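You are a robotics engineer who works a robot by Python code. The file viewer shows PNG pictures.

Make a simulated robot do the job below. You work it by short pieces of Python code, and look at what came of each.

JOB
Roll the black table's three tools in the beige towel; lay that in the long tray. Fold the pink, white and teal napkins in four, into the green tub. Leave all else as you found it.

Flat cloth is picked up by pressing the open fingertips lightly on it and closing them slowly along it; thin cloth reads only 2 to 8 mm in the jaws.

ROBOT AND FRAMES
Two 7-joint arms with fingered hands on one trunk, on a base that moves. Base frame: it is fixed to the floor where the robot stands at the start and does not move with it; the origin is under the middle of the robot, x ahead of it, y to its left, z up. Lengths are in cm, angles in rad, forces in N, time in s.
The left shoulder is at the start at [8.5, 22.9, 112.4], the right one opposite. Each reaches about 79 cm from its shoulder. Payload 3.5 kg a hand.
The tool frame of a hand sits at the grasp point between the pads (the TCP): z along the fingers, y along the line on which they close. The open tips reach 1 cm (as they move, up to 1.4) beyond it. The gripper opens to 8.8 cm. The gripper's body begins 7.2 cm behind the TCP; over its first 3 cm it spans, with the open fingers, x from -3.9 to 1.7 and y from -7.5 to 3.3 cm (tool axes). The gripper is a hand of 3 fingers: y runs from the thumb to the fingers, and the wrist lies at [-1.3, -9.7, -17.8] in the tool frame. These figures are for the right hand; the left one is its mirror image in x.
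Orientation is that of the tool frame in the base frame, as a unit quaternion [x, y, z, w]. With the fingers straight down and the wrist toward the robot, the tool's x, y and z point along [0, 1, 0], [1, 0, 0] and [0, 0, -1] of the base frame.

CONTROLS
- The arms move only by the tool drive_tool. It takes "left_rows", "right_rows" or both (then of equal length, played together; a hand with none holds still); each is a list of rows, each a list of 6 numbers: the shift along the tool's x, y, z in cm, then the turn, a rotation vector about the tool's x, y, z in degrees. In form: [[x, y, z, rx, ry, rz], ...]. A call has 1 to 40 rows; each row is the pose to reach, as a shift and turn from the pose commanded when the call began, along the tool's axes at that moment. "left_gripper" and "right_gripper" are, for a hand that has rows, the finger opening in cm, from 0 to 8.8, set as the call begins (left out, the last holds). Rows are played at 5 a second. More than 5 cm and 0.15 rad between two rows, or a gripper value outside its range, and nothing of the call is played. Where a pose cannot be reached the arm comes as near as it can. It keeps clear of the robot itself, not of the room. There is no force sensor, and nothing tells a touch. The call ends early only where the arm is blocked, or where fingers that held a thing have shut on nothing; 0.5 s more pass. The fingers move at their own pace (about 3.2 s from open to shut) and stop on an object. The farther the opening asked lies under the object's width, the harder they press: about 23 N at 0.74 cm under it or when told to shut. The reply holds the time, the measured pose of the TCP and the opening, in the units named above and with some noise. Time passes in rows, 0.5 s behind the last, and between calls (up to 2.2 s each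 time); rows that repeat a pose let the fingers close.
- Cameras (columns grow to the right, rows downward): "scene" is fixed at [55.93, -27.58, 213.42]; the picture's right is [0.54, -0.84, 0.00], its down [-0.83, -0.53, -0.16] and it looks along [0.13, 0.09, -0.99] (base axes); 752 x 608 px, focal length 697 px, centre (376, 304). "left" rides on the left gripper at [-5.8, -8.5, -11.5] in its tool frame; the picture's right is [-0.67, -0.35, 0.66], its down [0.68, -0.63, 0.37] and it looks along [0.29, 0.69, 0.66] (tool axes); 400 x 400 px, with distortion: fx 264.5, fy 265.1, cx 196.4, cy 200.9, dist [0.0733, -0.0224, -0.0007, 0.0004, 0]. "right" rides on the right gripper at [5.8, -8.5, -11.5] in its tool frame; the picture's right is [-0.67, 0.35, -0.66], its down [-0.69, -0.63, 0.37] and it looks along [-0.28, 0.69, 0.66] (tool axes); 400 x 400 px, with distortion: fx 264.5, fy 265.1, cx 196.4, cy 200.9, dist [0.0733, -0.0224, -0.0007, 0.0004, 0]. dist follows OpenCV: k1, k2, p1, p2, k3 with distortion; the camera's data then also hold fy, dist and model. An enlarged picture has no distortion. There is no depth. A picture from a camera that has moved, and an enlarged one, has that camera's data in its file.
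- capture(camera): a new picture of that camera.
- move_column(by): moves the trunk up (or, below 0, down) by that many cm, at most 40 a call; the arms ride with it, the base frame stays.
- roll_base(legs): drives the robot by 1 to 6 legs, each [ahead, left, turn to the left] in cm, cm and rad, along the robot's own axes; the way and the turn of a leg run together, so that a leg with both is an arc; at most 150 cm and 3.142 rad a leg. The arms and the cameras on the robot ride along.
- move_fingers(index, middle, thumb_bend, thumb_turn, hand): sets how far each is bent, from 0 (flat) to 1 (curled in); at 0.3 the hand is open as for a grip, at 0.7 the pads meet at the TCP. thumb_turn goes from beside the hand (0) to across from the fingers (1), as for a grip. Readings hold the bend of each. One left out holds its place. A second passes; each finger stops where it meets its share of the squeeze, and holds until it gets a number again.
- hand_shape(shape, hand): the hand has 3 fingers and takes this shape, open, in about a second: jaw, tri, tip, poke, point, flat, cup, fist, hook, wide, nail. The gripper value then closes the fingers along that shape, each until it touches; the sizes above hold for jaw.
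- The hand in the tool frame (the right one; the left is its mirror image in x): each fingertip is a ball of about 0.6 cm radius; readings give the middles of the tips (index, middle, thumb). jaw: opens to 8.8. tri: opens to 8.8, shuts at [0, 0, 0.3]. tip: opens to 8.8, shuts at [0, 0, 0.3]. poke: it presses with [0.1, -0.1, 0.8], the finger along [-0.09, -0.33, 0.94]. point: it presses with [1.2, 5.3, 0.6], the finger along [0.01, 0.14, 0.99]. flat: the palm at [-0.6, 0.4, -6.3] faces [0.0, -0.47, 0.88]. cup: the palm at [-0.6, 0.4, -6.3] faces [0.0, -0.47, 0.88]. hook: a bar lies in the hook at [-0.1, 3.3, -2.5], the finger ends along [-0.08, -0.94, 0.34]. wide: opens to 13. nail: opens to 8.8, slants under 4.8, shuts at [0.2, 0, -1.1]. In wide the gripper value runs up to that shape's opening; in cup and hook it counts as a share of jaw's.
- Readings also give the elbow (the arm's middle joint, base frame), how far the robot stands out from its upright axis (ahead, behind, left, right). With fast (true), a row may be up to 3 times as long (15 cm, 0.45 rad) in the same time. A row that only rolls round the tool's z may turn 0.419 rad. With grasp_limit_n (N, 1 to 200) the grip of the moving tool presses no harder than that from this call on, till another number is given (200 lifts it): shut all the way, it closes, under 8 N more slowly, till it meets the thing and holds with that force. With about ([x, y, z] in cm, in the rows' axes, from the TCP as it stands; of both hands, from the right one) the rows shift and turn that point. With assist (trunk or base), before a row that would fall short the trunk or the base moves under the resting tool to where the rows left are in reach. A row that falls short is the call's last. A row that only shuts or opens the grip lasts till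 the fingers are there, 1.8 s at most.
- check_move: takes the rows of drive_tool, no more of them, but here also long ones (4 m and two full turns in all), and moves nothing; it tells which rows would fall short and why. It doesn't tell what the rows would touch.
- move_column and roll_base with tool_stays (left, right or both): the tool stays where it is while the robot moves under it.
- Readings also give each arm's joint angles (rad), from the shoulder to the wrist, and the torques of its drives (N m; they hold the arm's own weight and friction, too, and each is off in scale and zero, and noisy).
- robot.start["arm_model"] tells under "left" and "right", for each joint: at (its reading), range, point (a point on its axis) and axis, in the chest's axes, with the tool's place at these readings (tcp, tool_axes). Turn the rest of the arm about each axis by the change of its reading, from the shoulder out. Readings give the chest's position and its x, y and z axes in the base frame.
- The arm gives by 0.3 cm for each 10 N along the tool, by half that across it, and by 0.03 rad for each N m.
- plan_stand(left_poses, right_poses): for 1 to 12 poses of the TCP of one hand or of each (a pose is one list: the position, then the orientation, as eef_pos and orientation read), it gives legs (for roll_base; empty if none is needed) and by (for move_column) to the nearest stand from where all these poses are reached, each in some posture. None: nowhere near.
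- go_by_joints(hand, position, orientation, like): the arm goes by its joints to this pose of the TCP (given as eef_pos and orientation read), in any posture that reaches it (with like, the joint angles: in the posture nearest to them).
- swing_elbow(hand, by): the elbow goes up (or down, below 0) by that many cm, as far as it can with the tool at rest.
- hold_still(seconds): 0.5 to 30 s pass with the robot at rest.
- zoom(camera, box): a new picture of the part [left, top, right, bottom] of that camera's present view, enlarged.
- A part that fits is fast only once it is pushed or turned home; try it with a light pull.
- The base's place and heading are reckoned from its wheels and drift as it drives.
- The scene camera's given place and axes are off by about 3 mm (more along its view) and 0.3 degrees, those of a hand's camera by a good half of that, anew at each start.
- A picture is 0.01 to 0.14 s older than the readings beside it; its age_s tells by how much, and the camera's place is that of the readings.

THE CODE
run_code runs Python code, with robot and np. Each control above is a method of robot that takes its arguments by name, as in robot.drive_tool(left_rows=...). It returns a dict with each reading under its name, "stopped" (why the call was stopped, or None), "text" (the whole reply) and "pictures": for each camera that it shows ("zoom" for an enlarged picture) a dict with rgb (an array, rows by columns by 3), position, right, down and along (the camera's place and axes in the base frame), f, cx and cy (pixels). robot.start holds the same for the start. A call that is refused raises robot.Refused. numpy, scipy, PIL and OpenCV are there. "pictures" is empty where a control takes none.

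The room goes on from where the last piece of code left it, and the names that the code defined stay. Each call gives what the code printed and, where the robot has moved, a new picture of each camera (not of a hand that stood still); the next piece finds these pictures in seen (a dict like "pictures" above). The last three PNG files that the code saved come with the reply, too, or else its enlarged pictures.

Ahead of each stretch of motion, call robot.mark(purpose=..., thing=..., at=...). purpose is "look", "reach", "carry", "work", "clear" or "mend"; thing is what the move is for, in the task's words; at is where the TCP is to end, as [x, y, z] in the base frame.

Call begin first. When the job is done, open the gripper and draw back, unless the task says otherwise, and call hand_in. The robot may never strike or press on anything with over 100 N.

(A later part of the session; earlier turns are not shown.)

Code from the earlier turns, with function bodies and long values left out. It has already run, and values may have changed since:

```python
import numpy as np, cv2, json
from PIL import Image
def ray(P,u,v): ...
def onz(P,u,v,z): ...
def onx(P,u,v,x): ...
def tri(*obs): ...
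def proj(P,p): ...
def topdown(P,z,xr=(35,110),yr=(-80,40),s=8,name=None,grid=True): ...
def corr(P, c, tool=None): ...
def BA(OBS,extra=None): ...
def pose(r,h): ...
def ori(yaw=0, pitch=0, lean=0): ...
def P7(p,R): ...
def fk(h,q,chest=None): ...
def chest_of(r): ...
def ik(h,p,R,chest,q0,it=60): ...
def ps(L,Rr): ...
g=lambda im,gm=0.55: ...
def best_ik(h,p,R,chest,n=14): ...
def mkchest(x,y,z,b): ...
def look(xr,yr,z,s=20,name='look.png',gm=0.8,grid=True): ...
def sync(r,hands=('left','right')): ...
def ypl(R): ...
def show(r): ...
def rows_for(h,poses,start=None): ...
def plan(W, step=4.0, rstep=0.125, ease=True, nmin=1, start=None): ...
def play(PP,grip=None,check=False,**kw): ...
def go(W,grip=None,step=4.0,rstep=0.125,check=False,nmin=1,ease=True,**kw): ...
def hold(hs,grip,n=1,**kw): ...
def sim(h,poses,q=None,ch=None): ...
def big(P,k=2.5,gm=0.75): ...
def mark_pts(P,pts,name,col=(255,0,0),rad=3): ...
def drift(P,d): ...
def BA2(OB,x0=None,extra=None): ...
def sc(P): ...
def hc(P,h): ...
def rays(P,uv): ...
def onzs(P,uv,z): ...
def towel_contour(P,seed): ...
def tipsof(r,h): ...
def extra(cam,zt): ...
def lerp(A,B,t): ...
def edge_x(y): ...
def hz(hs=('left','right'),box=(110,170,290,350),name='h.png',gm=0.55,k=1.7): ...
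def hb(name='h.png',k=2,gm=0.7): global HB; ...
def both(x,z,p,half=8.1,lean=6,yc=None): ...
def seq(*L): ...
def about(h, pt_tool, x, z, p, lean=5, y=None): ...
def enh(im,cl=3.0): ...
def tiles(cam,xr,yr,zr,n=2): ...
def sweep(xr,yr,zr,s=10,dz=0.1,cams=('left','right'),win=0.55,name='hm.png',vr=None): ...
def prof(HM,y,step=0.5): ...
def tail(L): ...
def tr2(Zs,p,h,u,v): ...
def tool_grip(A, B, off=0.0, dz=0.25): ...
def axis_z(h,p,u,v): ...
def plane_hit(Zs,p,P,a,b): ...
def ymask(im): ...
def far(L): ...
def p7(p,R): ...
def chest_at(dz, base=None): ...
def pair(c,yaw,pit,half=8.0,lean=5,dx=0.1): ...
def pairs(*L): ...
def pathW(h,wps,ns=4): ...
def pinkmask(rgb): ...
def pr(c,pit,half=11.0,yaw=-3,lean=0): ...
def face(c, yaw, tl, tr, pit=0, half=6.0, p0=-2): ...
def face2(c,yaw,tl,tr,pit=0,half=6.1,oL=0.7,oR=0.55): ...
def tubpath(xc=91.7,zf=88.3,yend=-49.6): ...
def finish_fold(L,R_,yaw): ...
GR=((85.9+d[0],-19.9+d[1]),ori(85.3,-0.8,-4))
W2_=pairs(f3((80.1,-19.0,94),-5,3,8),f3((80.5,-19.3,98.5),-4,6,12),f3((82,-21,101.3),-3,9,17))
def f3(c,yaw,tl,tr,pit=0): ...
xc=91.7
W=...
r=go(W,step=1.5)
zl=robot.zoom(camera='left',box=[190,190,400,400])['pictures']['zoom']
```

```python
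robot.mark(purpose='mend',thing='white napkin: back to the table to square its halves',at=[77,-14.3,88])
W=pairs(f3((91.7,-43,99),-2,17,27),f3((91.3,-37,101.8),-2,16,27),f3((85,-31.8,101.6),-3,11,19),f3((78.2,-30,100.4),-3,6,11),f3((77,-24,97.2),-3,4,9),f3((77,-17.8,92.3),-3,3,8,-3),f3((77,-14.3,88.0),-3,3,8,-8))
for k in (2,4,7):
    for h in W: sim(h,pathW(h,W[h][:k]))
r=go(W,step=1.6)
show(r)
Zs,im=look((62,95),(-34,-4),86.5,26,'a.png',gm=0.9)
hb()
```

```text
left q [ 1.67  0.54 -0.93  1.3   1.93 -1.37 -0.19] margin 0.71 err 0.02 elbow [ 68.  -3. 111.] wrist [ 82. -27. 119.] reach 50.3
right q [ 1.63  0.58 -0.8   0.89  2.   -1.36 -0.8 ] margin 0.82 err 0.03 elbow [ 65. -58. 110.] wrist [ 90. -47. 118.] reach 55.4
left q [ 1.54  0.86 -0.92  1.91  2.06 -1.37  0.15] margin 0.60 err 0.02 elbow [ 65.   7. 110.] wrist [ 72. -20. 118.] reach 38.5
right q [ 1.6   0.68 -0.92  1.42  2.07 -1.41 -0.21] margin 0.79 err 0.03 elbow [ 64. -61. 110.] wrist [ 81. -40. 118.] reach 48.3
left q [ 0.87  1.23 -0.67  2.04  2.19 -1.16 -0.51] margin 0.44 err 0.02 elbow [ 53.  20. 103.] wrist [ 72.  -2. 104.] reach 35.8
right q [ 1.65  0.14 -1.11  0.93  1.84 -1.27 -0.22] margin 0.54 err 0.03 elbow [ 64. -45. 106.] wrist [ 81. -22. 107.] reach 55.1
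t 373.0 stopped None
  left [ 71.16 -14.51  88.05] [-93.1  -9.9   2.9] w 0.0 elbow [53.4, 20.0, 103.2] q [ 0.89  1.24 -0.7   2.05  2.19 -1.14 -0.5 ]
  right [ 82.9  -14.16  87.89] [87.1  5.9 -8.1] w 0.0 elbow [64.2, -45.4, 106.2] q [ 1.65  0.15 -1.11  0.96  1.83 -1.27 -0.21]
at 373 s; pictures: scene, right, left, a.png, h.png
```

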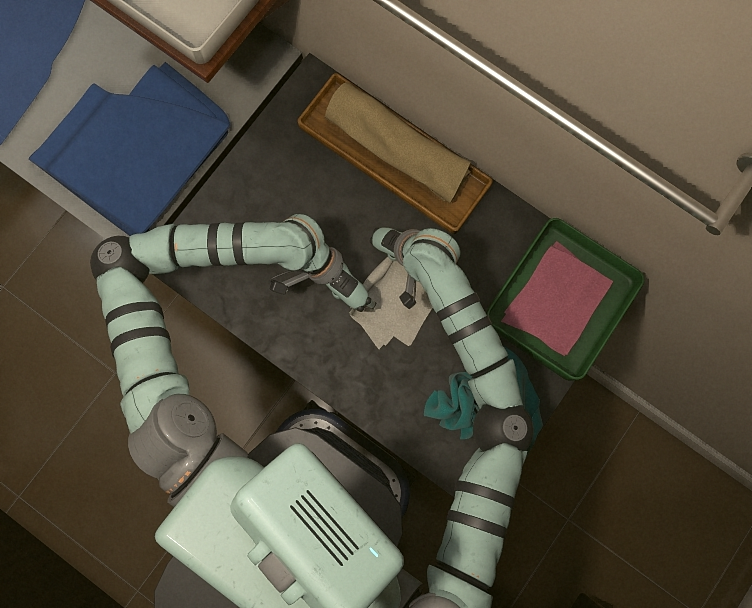

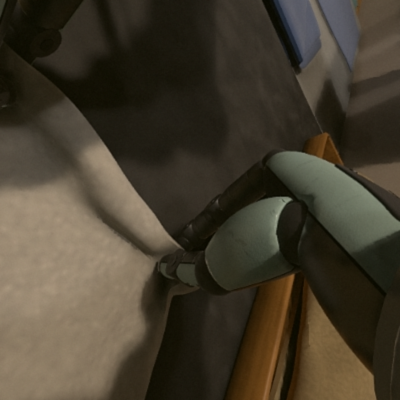

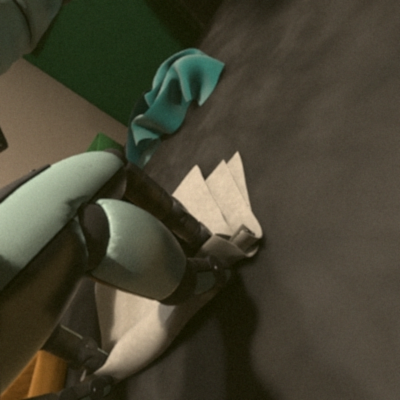

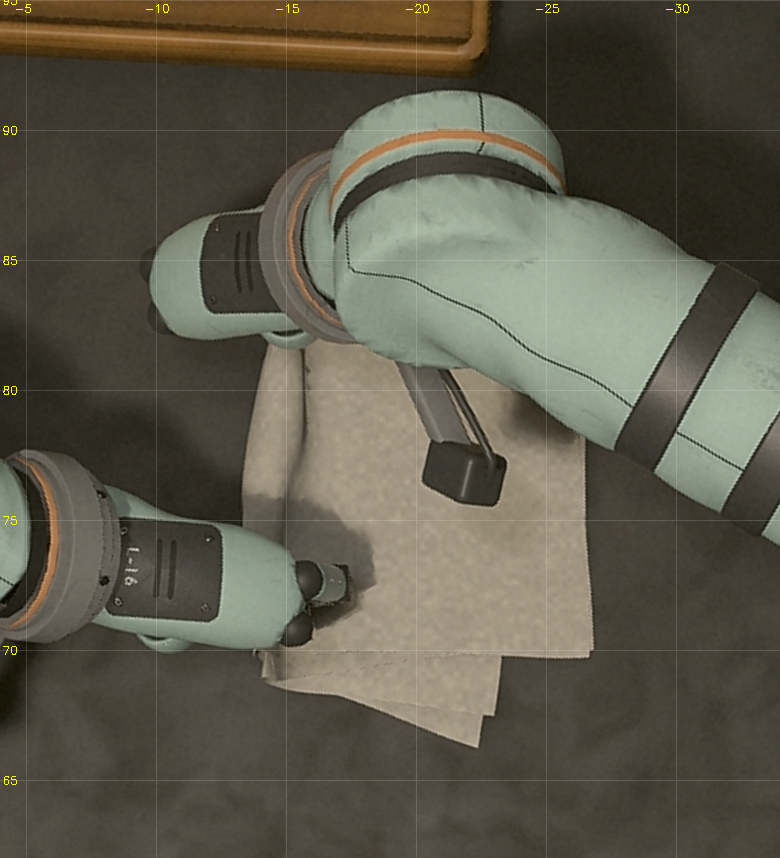

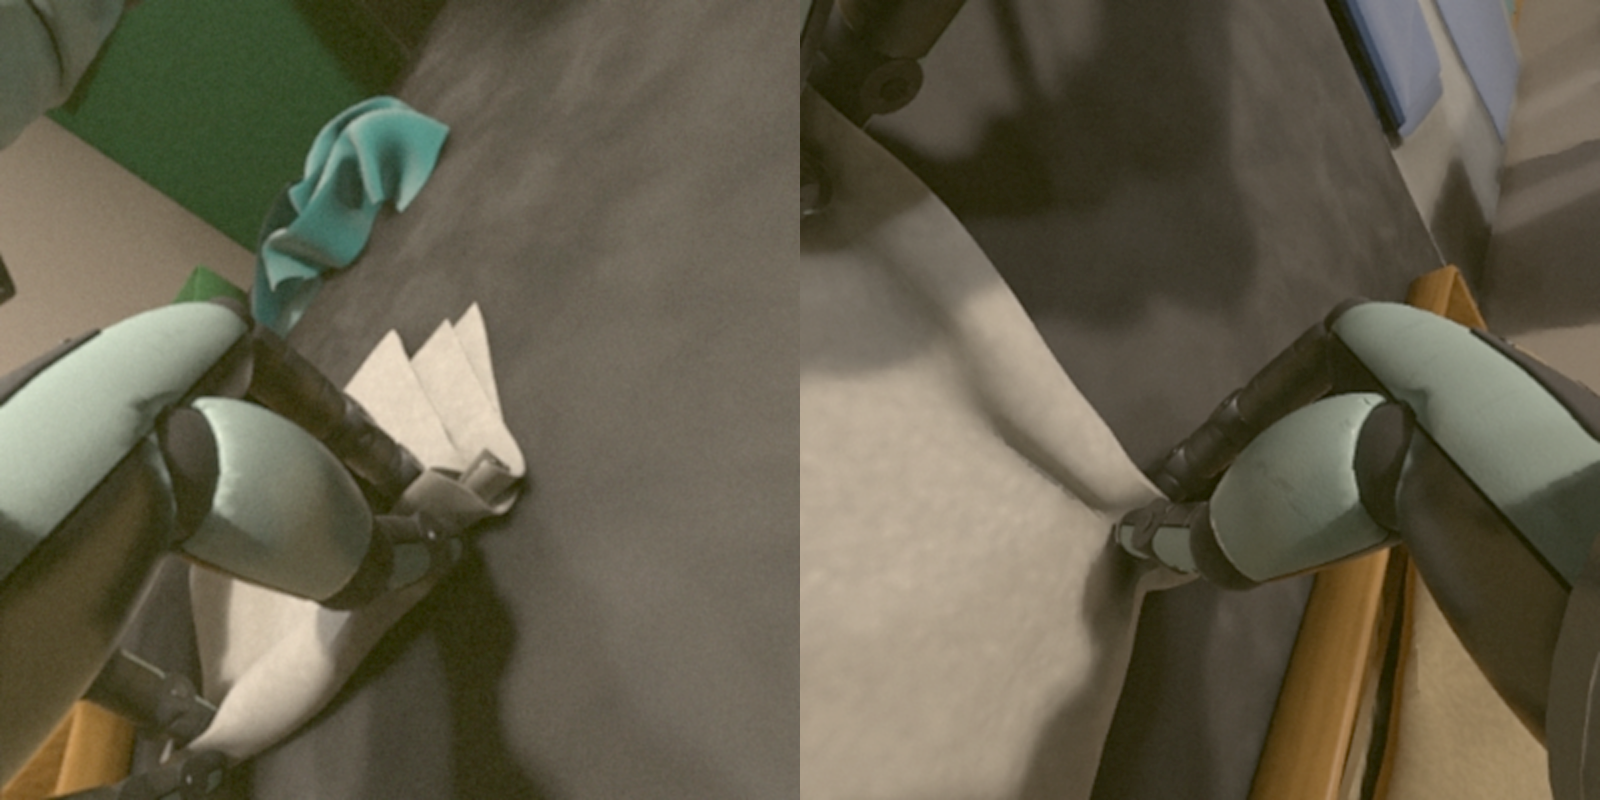

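```python
W=pairs(f3((77,-14.0,88.3),-3,3,8,-8),f3((77,-13.7,88.8),-3,3,8,-8))
r=go(W,grip={'left':2.6,'right':2.6},step=0.2)
W={'left':[((71,-13.5,91),ori(-93,-8,3)),((68.5,-17,94),ori(-75,-8,0))],'right':[((82.9,-13.6,91),ori(87,4,-8)),((85.5,-22,94),ori(70,-12,-8))]}
r=go(W,step=2)
show(r)
Zs,im=look((62,95),(-34,-4),86.5,26,'a.png',gm=0.9)
hb()
```

```text
t 376.7 stopped None
  left [ 68.52 -17.04  93.94] [-75.   -7.9   0. ] w 2.42 elbow [53.7, 20.6, 108.1] q [ 1.06  1.36 -0.74  2.3   1.92 -1.02  0.16]
  right [ 85.5  -22.09  93.92] [ 70.3 -11.7  -8.1] w 2.76 elbow [64.1, -58.1, 106.0] q [ 1.52  0.55 -1.04  1.44  1.62 -1.    0.11]
at 377 s; pictures: scene, right, left, a.png, h.png
```

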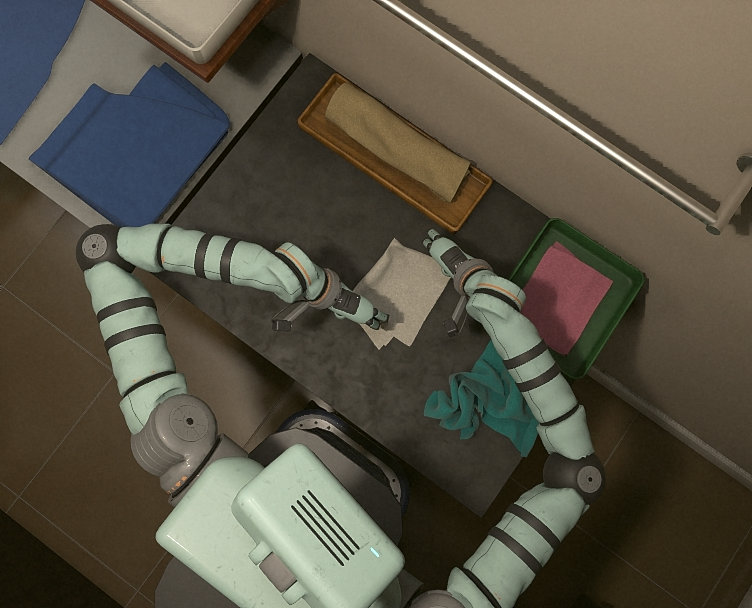

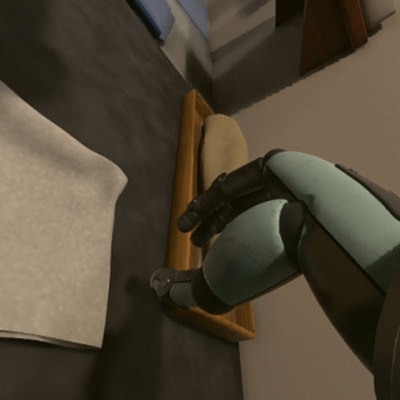

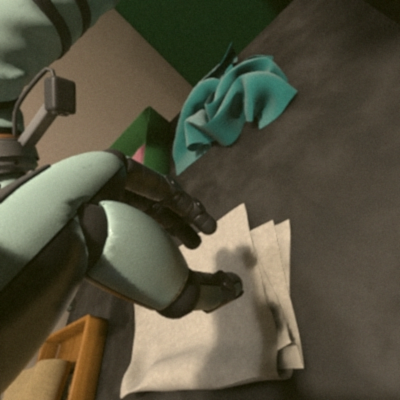

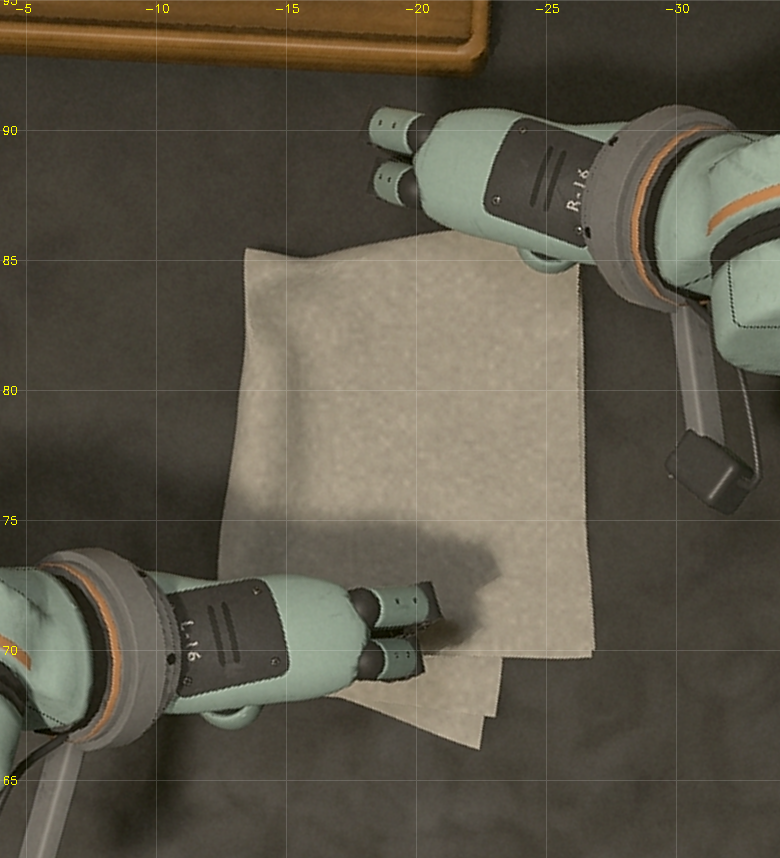

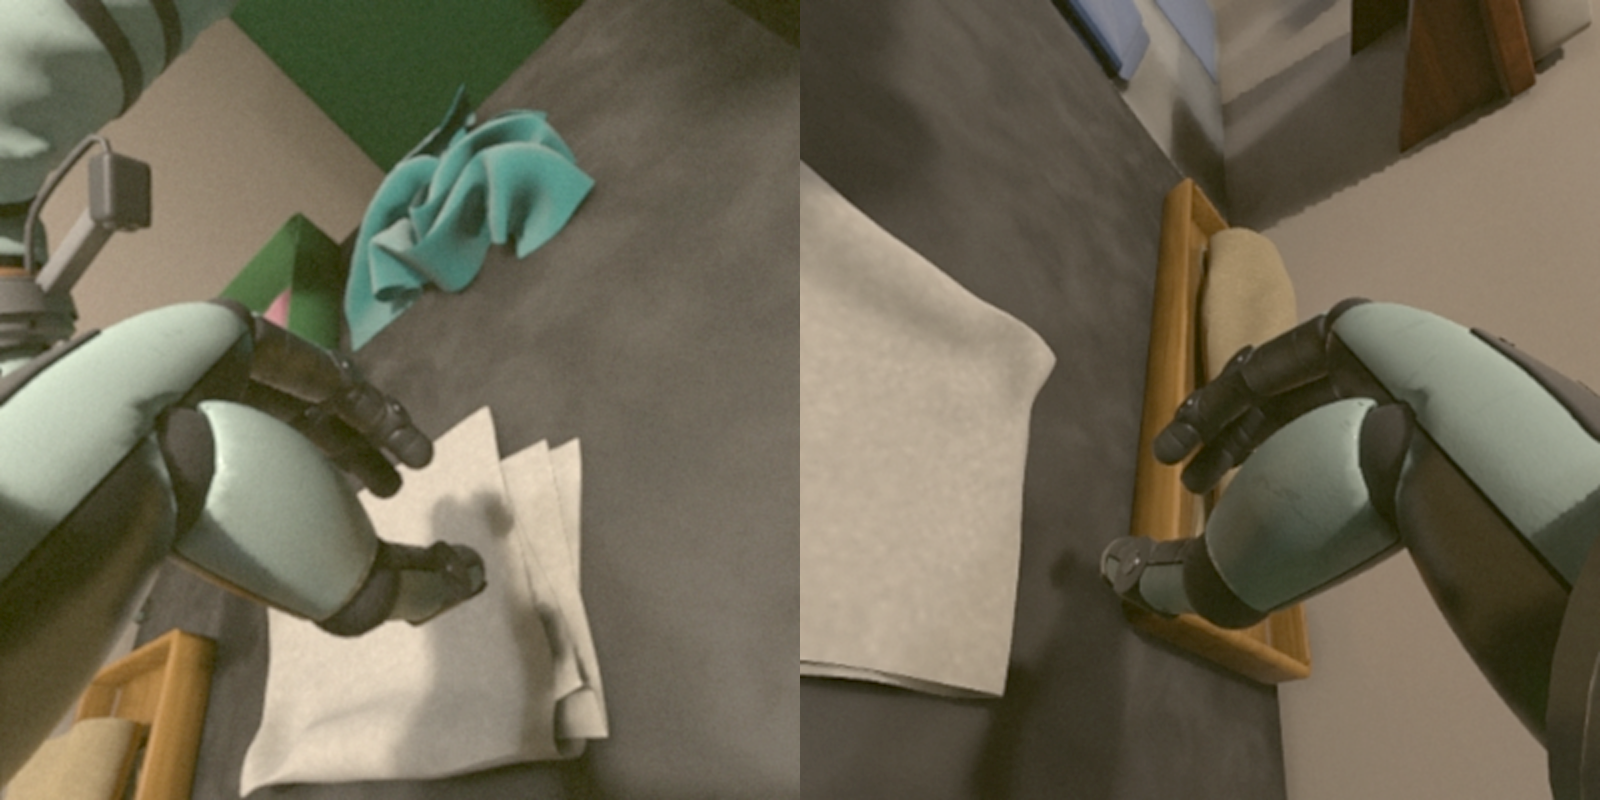

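```python
for u,v in [(203,695),(212,620),(221,520),(230,410),(256,358),(100,683),(0,662)]:
    print('R',u,v,np.round(onz(HB['right'],u,v,86.1),2),np.round(onz(HB['right'],u,v,86.6),2))
for u,v in [(488,405),(546,439),(579,437),(580,520),(585,620),(608,737),(558,755),(243,795)]:
    print('L',u,v,np.round(onz(HB['left'],u,v,86.0),2))
zr=robot.zoom(camera='right',box=[0,280,130,400])['pictures']['zoom']; Image.fromarray(cv2.resize(g(zr['rgb'],0.6),None,fx=2,fy=2)).save('z2.png')
```

```text
R 203 695 [ 86.93 -25.79  86.1 ] [ 86.57 -25.91  86.6 ]
R 212 620 [ 86.68 -23.58  86.1 ] [ 86.33 -23.76  86.6 ]
R 221 520 [ 86.16 -20.04  86.1 ] [ 85.83 -20.33  86.6 ]
R 230 410 [ 85.43 -15.13  86.1 ] [ 85.12 -15.57  86.6 ]
R 256 358 [ 86.17 -11.46  86.1 ] [ 85.83 -12.01  86.6 ]
R 100 683 [ 83.53 -25.94  86.1 ] [ 83.27 -26.05  86.6 ]
R 0 662 [ 80.92 -25.84  86.1 ] [ 80.74 -25.95  86.6 ]
L 488 405 [ 69.72 -26.51  86.  ]
L 546 439 [ 67.52 -23.01  86.  ]
L 579 437 [ 66.21 -22.3   86.  ]
L 580 520 [ 67.34 -19.05  86.  ]
L 585 620 [ 68.37 -15.77  86.  ]
L 608 737 [ 68.84 -12.56  86.  ]
L 558 755 [ 70.61 -12.42  86.  ]
L 243 795 [ 87.58 -13.89  86.  ]
at 377 s; pictures: z2.png
```

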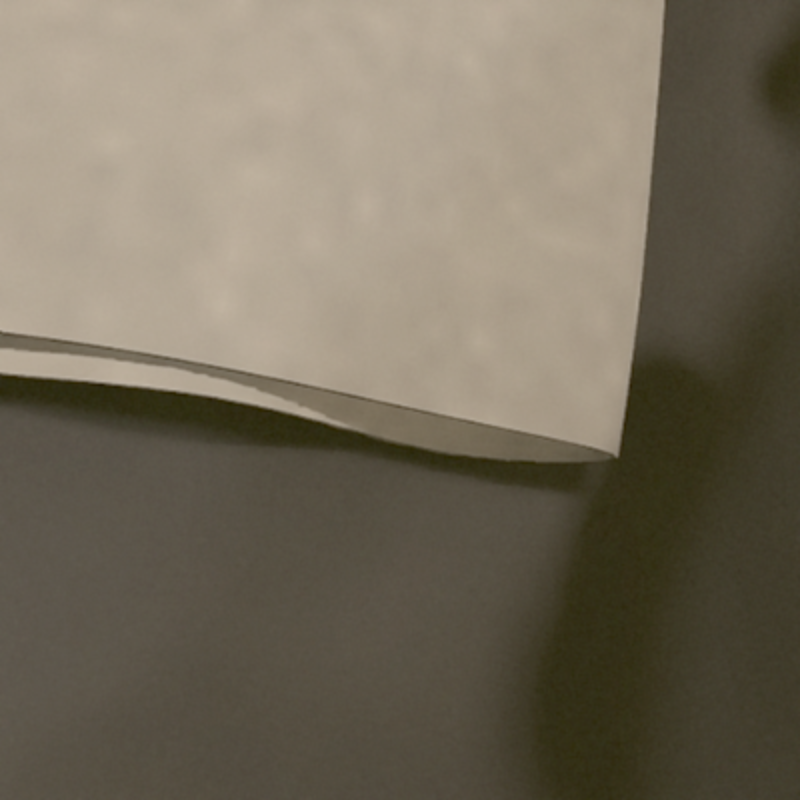

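```python
robot.mark(purpose='mend',thing='white napkin: square the two halves',at=[76,-23,87])
print(r['left_fingertips'],r['right_fingertips'])
def at_tip(tip_tool,p,R): return (np.array(p,float)-R.apply(tip_tool),R)
thL=np.array(r['left_fingertips'][2]); ixR=np.array(r['right_fingertips'][0])
OLp=ori(-92,-15,0); ORp=ori(82,3,-10)
W={'left':[at_tip(thL,(67.1,-21.0,90),OLp),at_tip(thL,(67.05,-21.6,87.8),OLp),at_tip(thL,(67.05,-21.6,86.52),OLp)],
   'right':[at_tip(ixR,(87.6,-23.8,90),ORp),at_tip(ixR,(87.6,-24.2,87.8),ORp),at_tip(ixR,(87.5,-24.2,86.52),ORp)]}
for h in W: sim(h,pathW(h,W[h]))
r=go(W,step=1.2)
show(r); print(tipsof(r,'left'),tipsof(r,'right'))
hb()
```

```text
[[-0.49, 1.86, 0.44], [0.88, 1.95, 0.24], [-0.01, -2.01, 0.37]] [[0.44, 1.96, 0.3], [-0.91, 1.91, 0.34], [-0.01, -1.94, 0.15]]
left q [ 0.95  1.05 -0.82  2.15  1.91 -1.   -0.24] margin 0.24 err 0.01 elbow [ 57.  16. 100.] wrist [ 69. -10. 102.] reach 33.1
right q [ 1.52  0.45 -1.09  1.13  1.85 -1.21 -0.32] margin 0.85 err 0.01 elbow [ 64. -55. 105.] wrist [ 85. -35. 105.] reach 52.7
t 379.4 stopped None
  left [ 66.97 -23.53  87.59] [-92.1 -15.1   0. ] w 2.44 elbow [56.6, 16.4, 100.0] q [ 0.95  1.06 -0.82  2.16  1.91 -1.   -0.22]
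  right [ 87.57 -26.24  87.17] [ 82.   3. -10.] w 2.69 elbow [64.3, -55.5, 104.7] q [ 1.52  0.46 -1.07  1.15  1.84 -1.22 -0.3 ]
[[ 66.411 -25.421  87.648]
 [ 67.779 -25.506  87.866]
 [ 67.185 -21.768  86.814]] [[ 87.461 -24.268  86.696]
 [ 88.779 -24.493  86.893]
 [ 87.336 -28.171  87.125]]
at 379 s; pictures: scene, right, left, h.png
```

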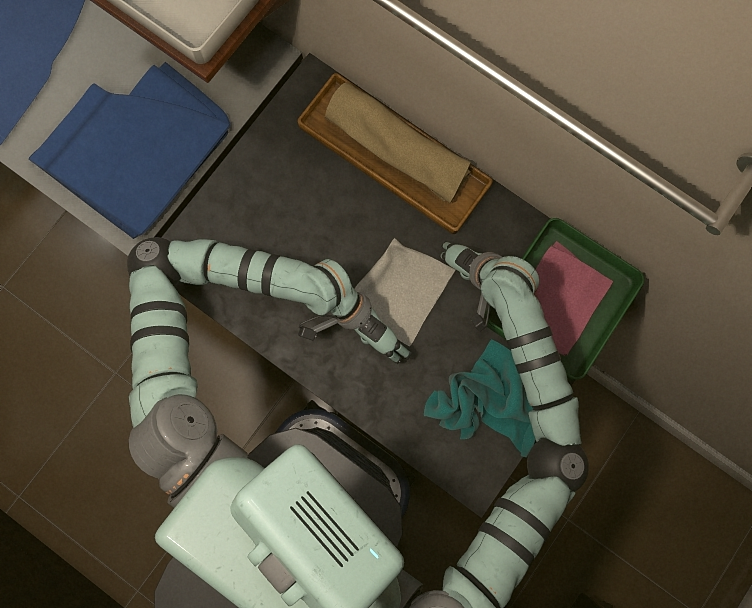

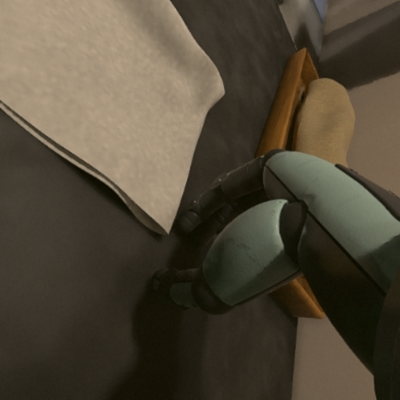

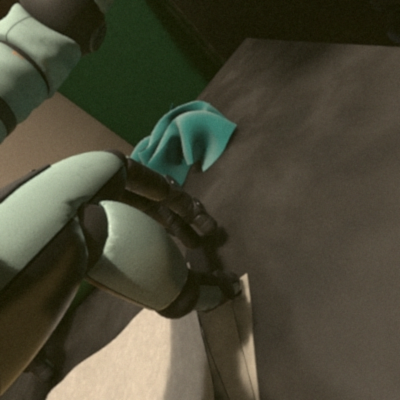

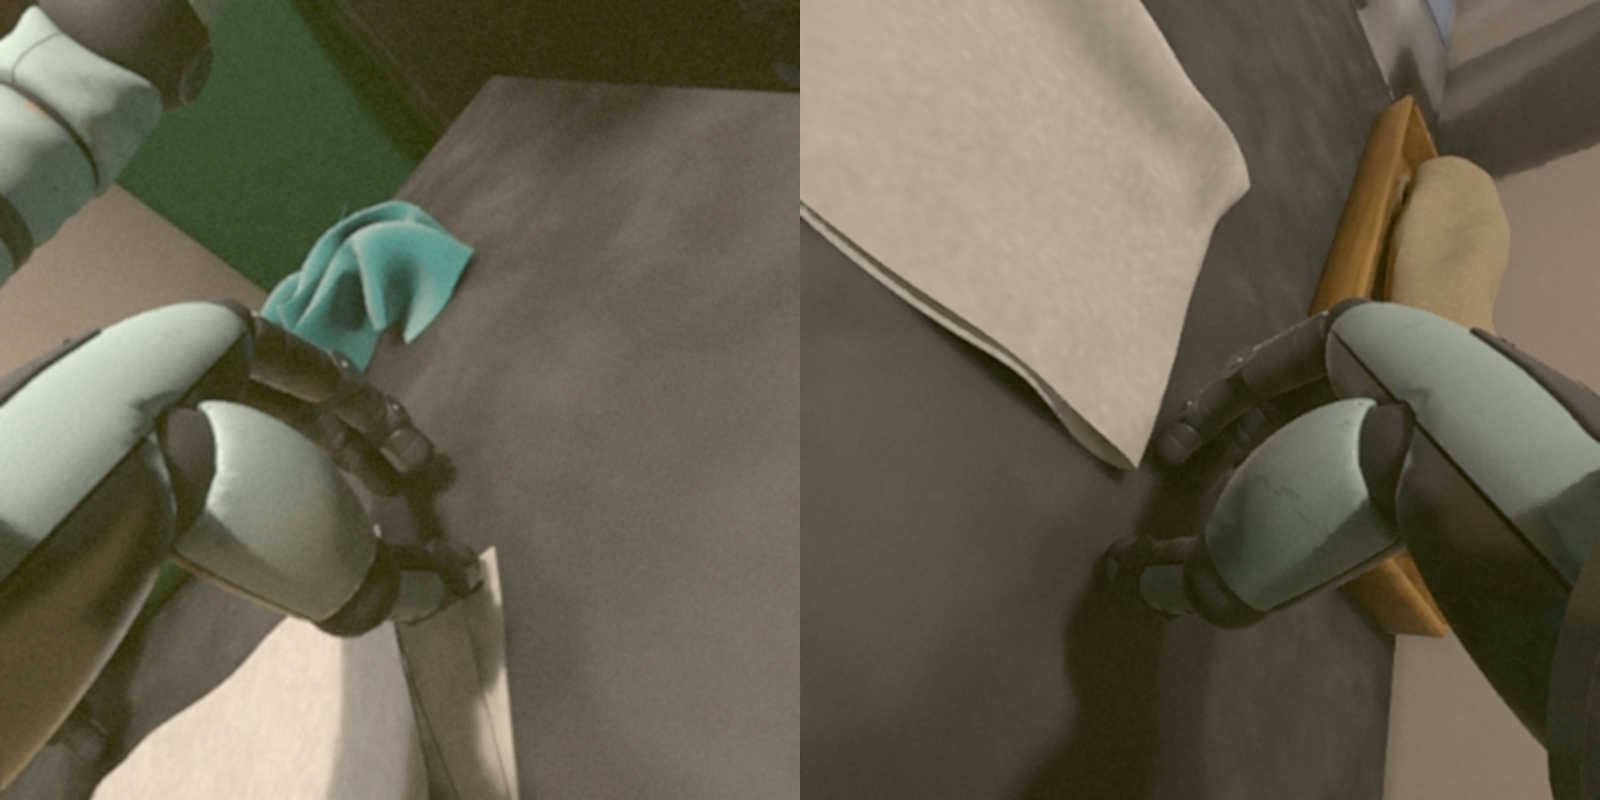

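```python
r=go({'right':[at_tip(ixR,(86.0,-24.1,86.6),ORp),at_tip(ixR,(84.4,-23.9,86.6),ORp)]},step=0.45)
show(r); print(tipsof(r,'right'))
Zs,im=look((62,95),(-34,-4),86.5,26,'a.png',gm=0.9)
hb()
```

```text
t 381.7 stopped None
  left [ 67.04 -23.56  87.61] [-92.1 -14.9   0.2] w 2.46 elbow [56.6, 16.3, 100.0] q [ 0.96  1.06 -0.82  2.16  1.91 -1.   -0.22]
  right [ 84.52 -26.    87.15] [ 81.9   3.  -10.1] w 2.74 elbow [64.0, -57.6, 104.9] q [ 1.5   0.52 -1.12  1.34  1.78 -1.18 -0.16]
[[ 84.416 -24.028  86.676]
 [ 85.733 -24.255  86.876]
 [ 84.282 -27.931  87.105]]
at 382 s; pictures: scene, right, a.png, h.png
```

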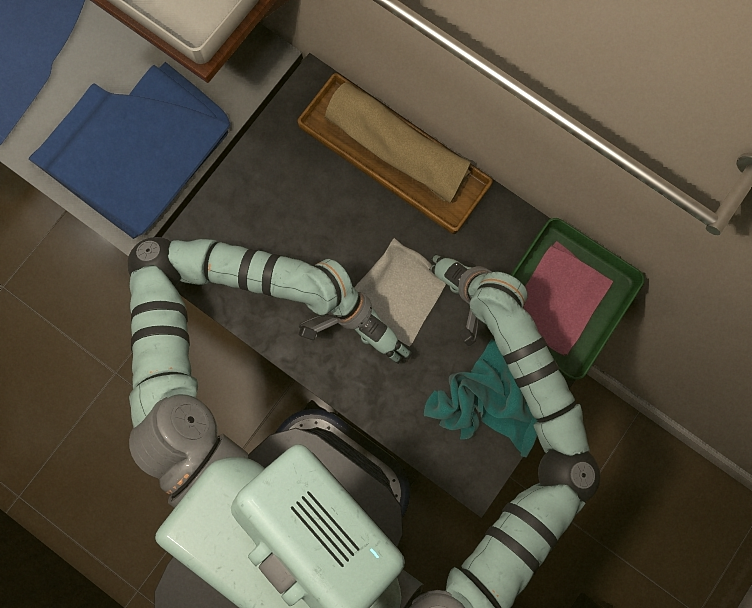

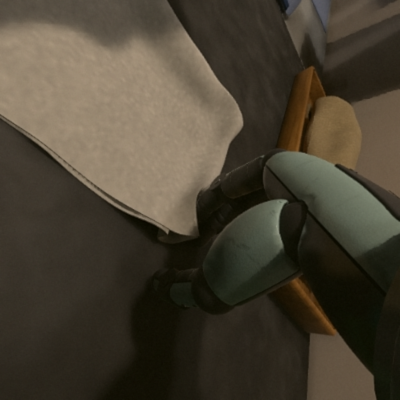

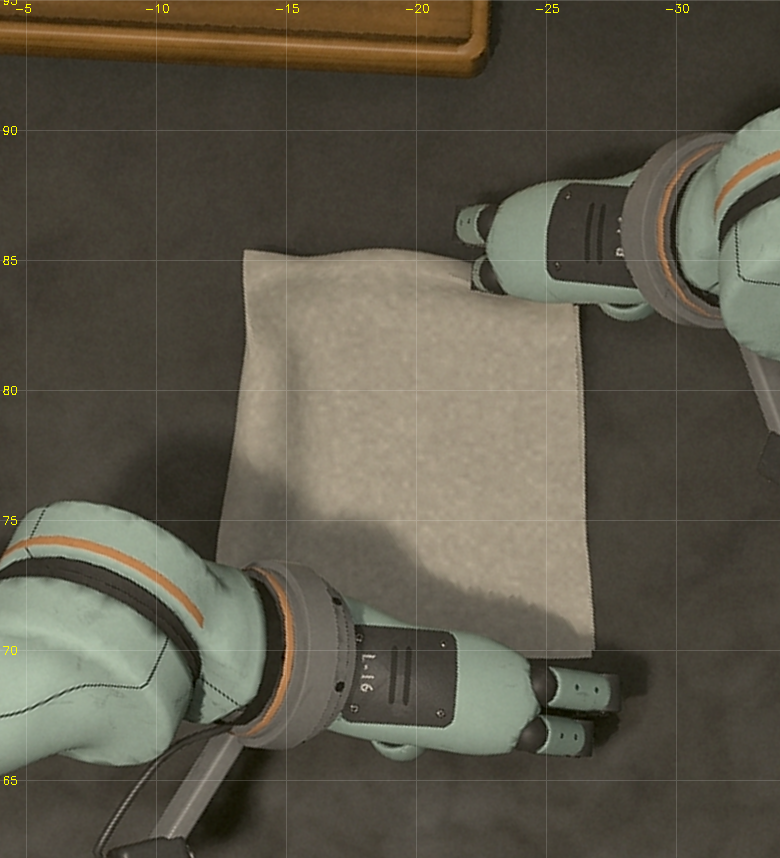

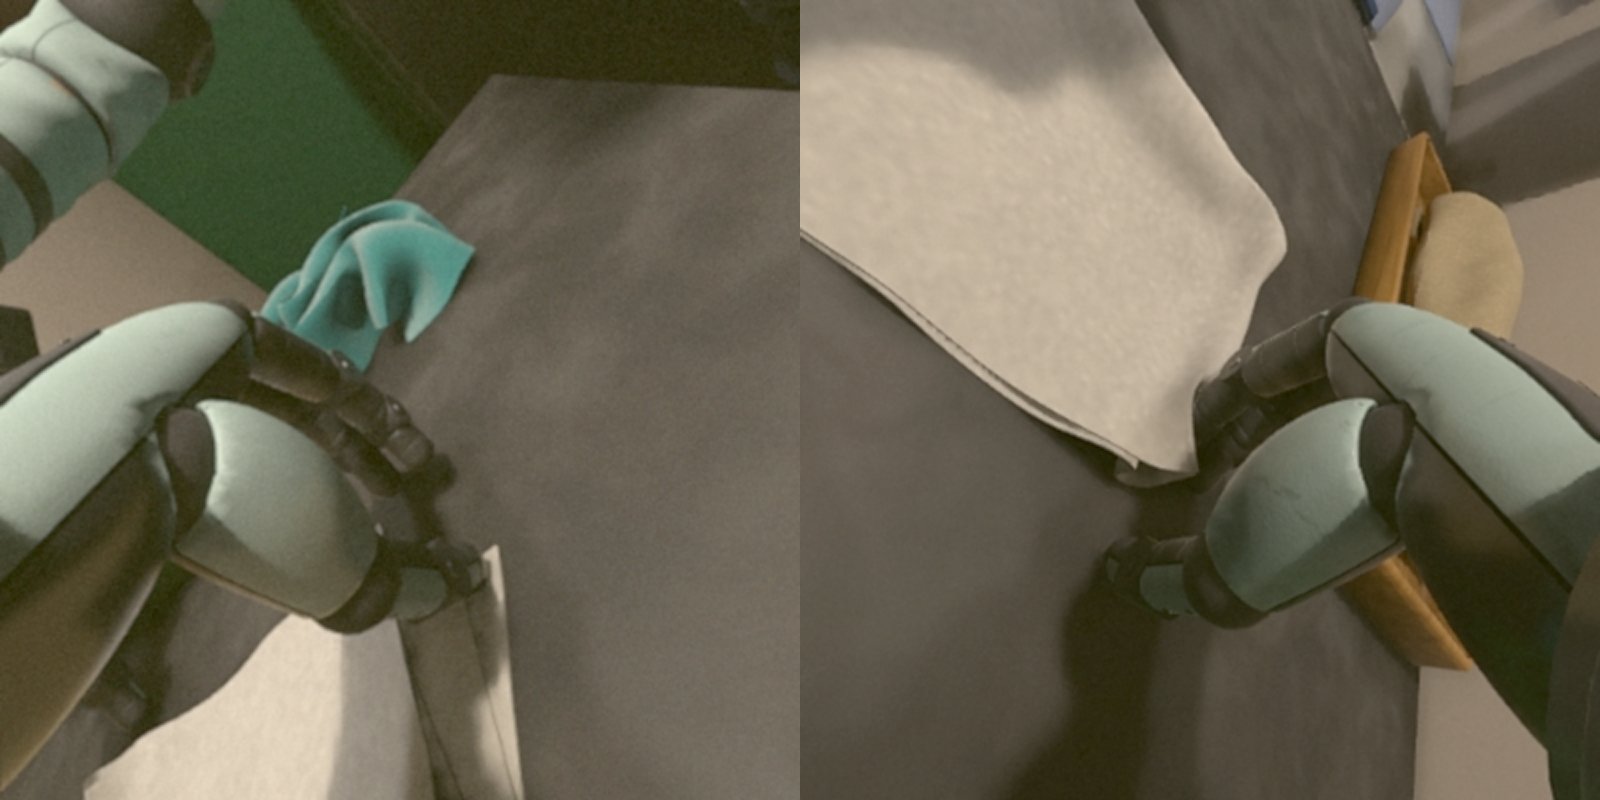

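```python
robot.mark(purpose='mend',thing='white napkin: pinch the upper half to re-lay it',at=[78.4,-25,87])
OR2=ori(86,-1,-3); OL2=ori(-3,-1,0)
W={'left':[((66.9,-23.5,89.5),ori(-88,-14,0)),((68.5,-24.3,91),ori(-48,-7,0)),((71,-25.3,90),OL2)],
   'right':[((87,-26.0,87.6),ORp),((87.3,-25.3,89.8),ori(84,1,-7)),((85.9,-24.6,90),OR2)]}
for h in W: sim(h,pathW(h,W[h]))
r=go(W,grip={'left':3.2,'right':3.2},step=1.2)
show(r)
Zs,im=look((62,95),(-34,-4),86.5,26,'a.png',gm=0.9)
hb()
```

```text
left q [ 1.47  0.76 -1.2   2.26  1.55 -2.18  2.47] margin 0.11 err 0.03 elbow [ 66.   5. 106.] wrist [ 61. -23. 108.] reach 30.4
right q [ 1.55  0.43 -1.02  1.07  2.06 -1.32 -0.37] margin 0.81 err 0.03 elbow [ 65. -54. 106.] wrist [ 86. -35. 108.] reach 53.4
t 385.5 stopped None
  left [ 71.08 -25.45  89.96] [-2.8 -1.1  0. ] w 3.17 elbow [65.9, 4.5, 106.9] q [ 1.49  0.76 -1.22  2.27  1.56 -2.18  2.5 ]
  right [ 85.97 -24.82  89.93] [86.1 -0.9 -3.2] w 3.22 elbow [64.6, -54.8, 105.5] q [ 1.54  0.44 -1.01  1.1   2.04 -1.33 -0.35]
at 386 s; pictures: scene, right, left, a.png, h.png
```

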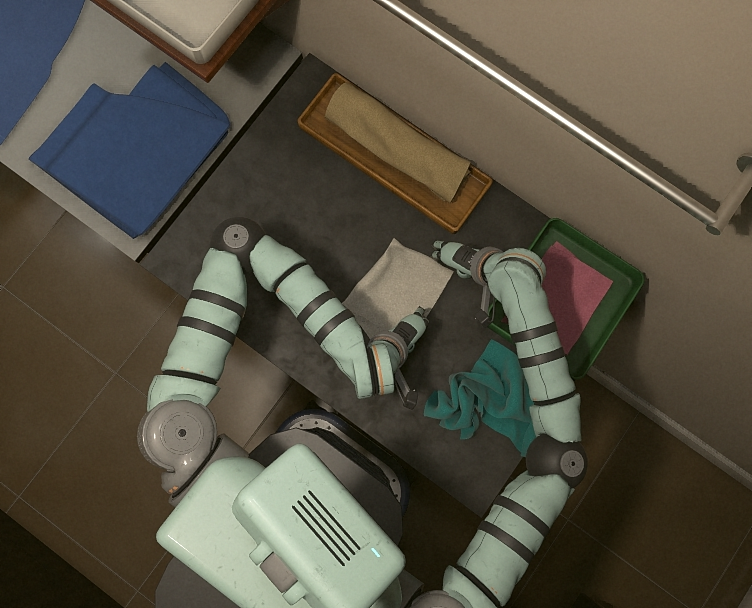

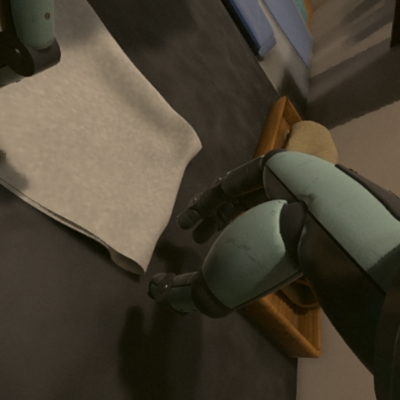

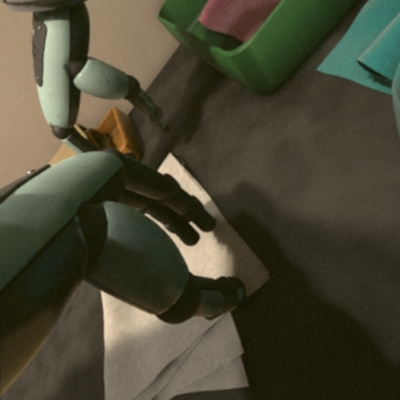

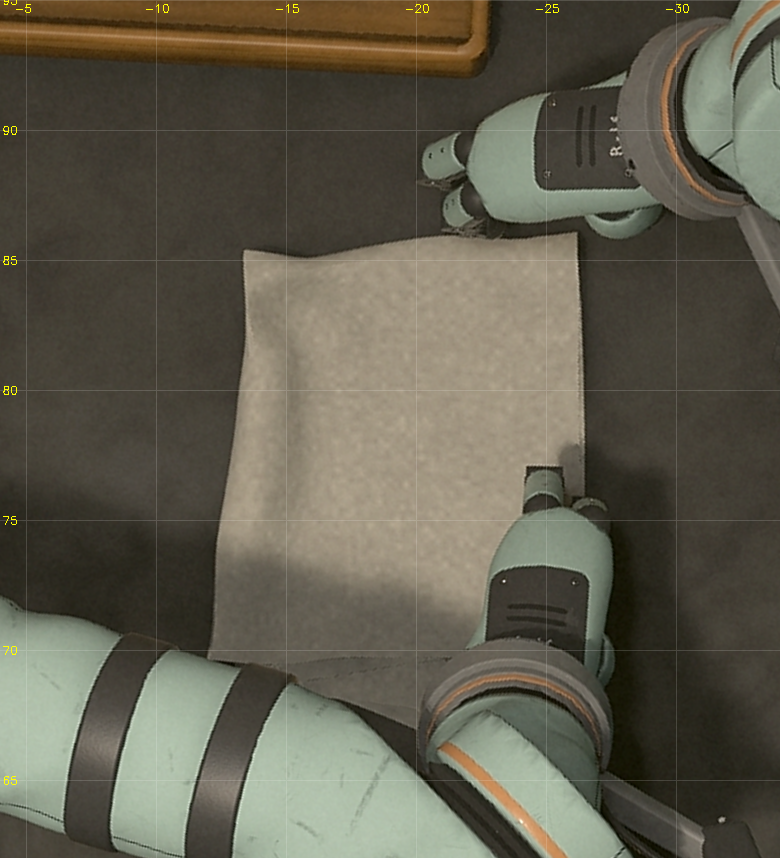

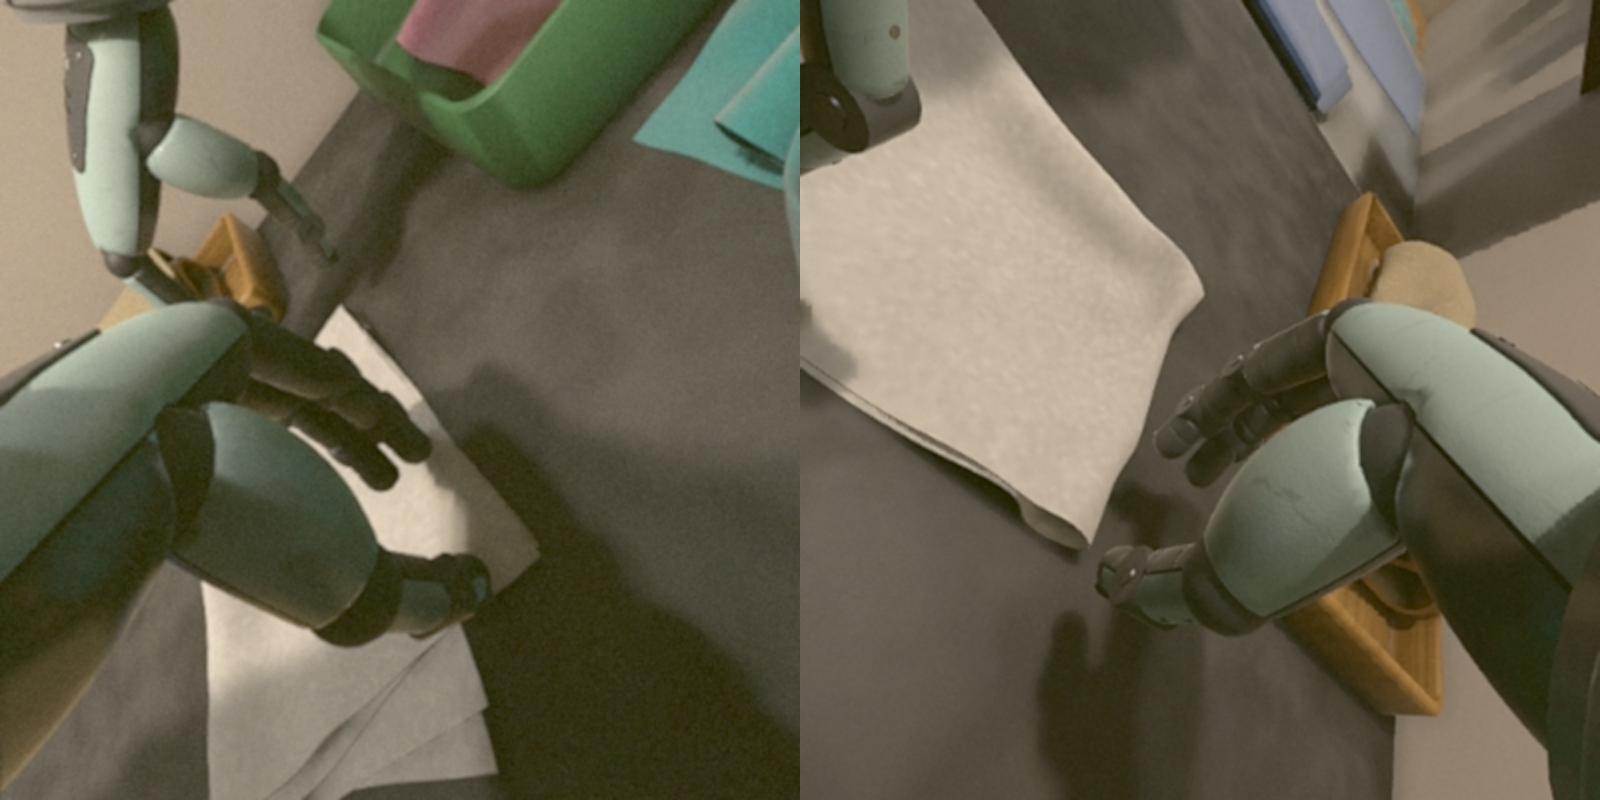

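```python
for u,v in [(290,545),(330,460),(360,370),(403,293)]: print('R',np.round(onz(HB['right'],u,v,86.5),2))
for u,v in [(540,553),(487,708),(497,773),(465,625),(500,510)]: print('L',np.round(onz(HB['left'],u,v,86.0),2))
OR2=ori(88,-3.3,-2); OL2=ori(-3,-2.6,0)
W={'left':[((71.1,-25.2,88.2),OL2),((71.1,-25.2,86.72),OL2)],'right':[((85.3,-24.45,88.2),OR2),((85.3,-24.45,86.62),OR2)]}
r=go(W,step=0.9)
show(r); print(tipsof(r,'left'),tipsof(r,'right'))
hz(box=(130,190,290,350),gm=0.5)
```

```text
R [ 86.09 -25.59  86.5 ]
R [ 85.99 -22.07  86.5 ]
R [ 85.35 -17.6   86.5 ]
R [ 85.43 -11.5   86.5 ]
L [ 69.74 -26.3   86.  ]
L [ 67.48 -22.37  86.  ]
L [ 66.15 -21.78  86.  ]
L [ 69.64 -22.97  86.  ]
L [ 71.69 -26.06  86.  ]
t 387.2 stopped None
  left [ 71.   -25.4   87.08] [-2.9 -2.4 -0. ] w 3.2 elbow [65.4, 4.7, 104.3] q [ 1.42  0.74 -1.26  2.26  1.42 -2.15  2.47]
  right [ 85.24 -24.66  87.07] [88. -3. -2.] w 3.29 elbow [64.1, -54.6, 103.3] q [ 1.47  0.41 -0.99  1.07  2.05 -1.3  -0.44]
[[ 73.185 -26.042  86.771]
 [ 73.318 -24.557  86.843]
 [ 68.858 -25.171  86.822]] [[ 84.78  -22.456  86.806]
 [ 86.169 -22.487  86.865]
 [ 85.255 -27.027  86.728]]
at 387 s; pictures: scene, right, left, h.png
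```

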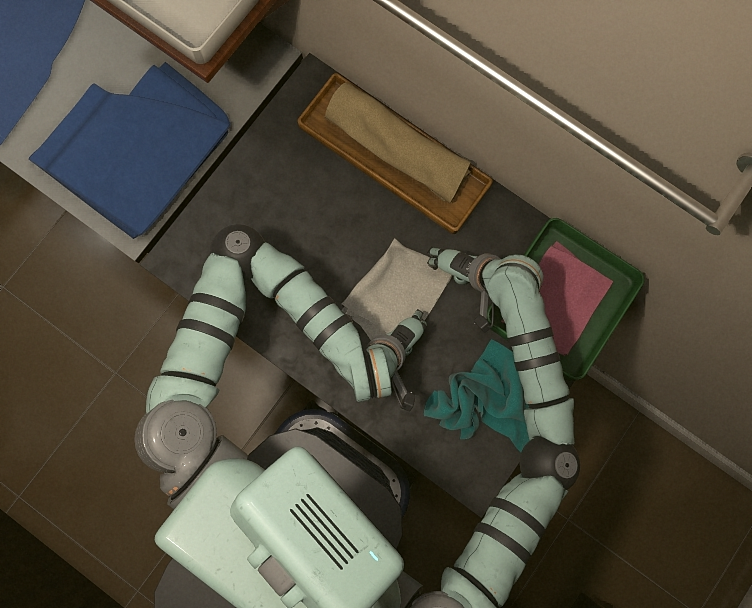

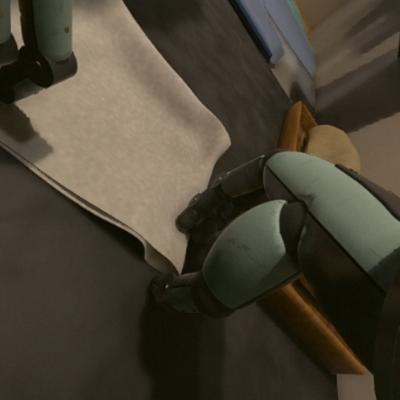

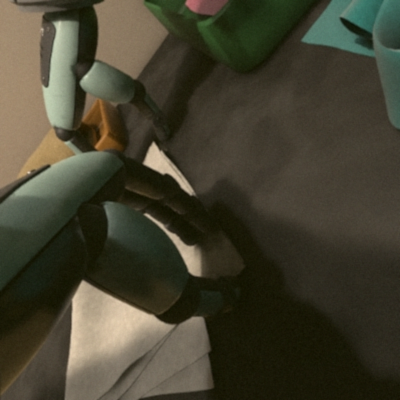

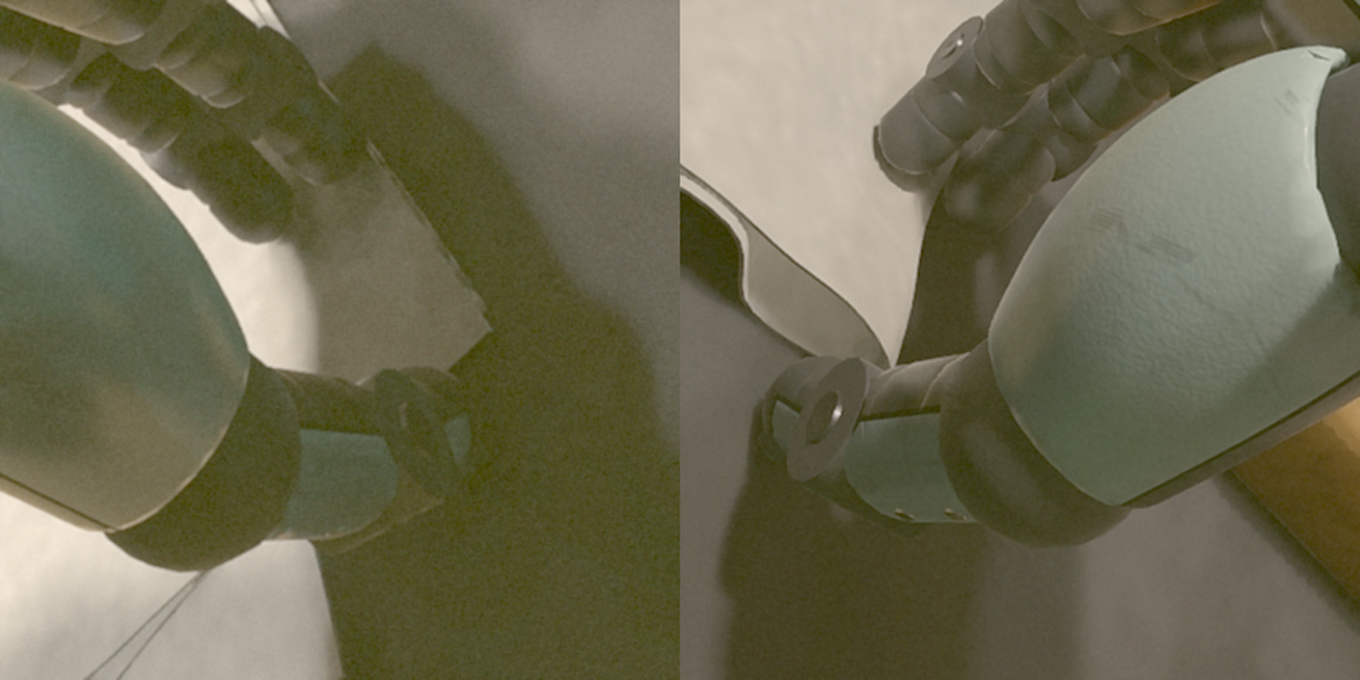

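```python
OR2=ori(88,-6.5,-2); OL2=ori(-3,-5.8,0)
W={'left':[((71.1,-25.2,86.64),OL2)],'right':[((85.3,-24.45,86.55),OR2)]}
r=go(W,step=0.5)
r=hold(['left','right'],{'left':0,'right':0},n=1,grasp_limit_n=12)
show(r); print(tipsof(r,'left'),tipsof(r,'right'))
hz(box=(130,190,290,350),gm=0.5)
Zs,im=look((62,95),(-34,-4),86.5,22,'a.png',gm=0.9)
```

```text
t 390.6 stopped None
  left [ 70.95 -25.48  87.03] [-3.2 -5.7 -0. ] w 0.0 elbow [65.4, 4.6, 104.0] q [ 1.41  0.74 -1.28  2.28  1.36 -2.19  2.51]
  right [ 85.2  -24.77  86.95] [88.1 -6.3 -2.2] w 0.0 elbow [63.8, -55.41, 102.3] q [ 1.44  0.42 -0.96  1.09  2.05 -1.27 -0.48]
[[ 70.361 -25.817  86.994]
 [ 70.401 -24.658  86.85 ]
 [ 69.792 -25.354  86.804]] [[ 84.557 -25.281  86.766]
 [ 86.244 -25.364  86.808]
 [ 85.302 -25.699  86.762]]
at 391 s; pictures: scene, right, left, h.png, a.png
```

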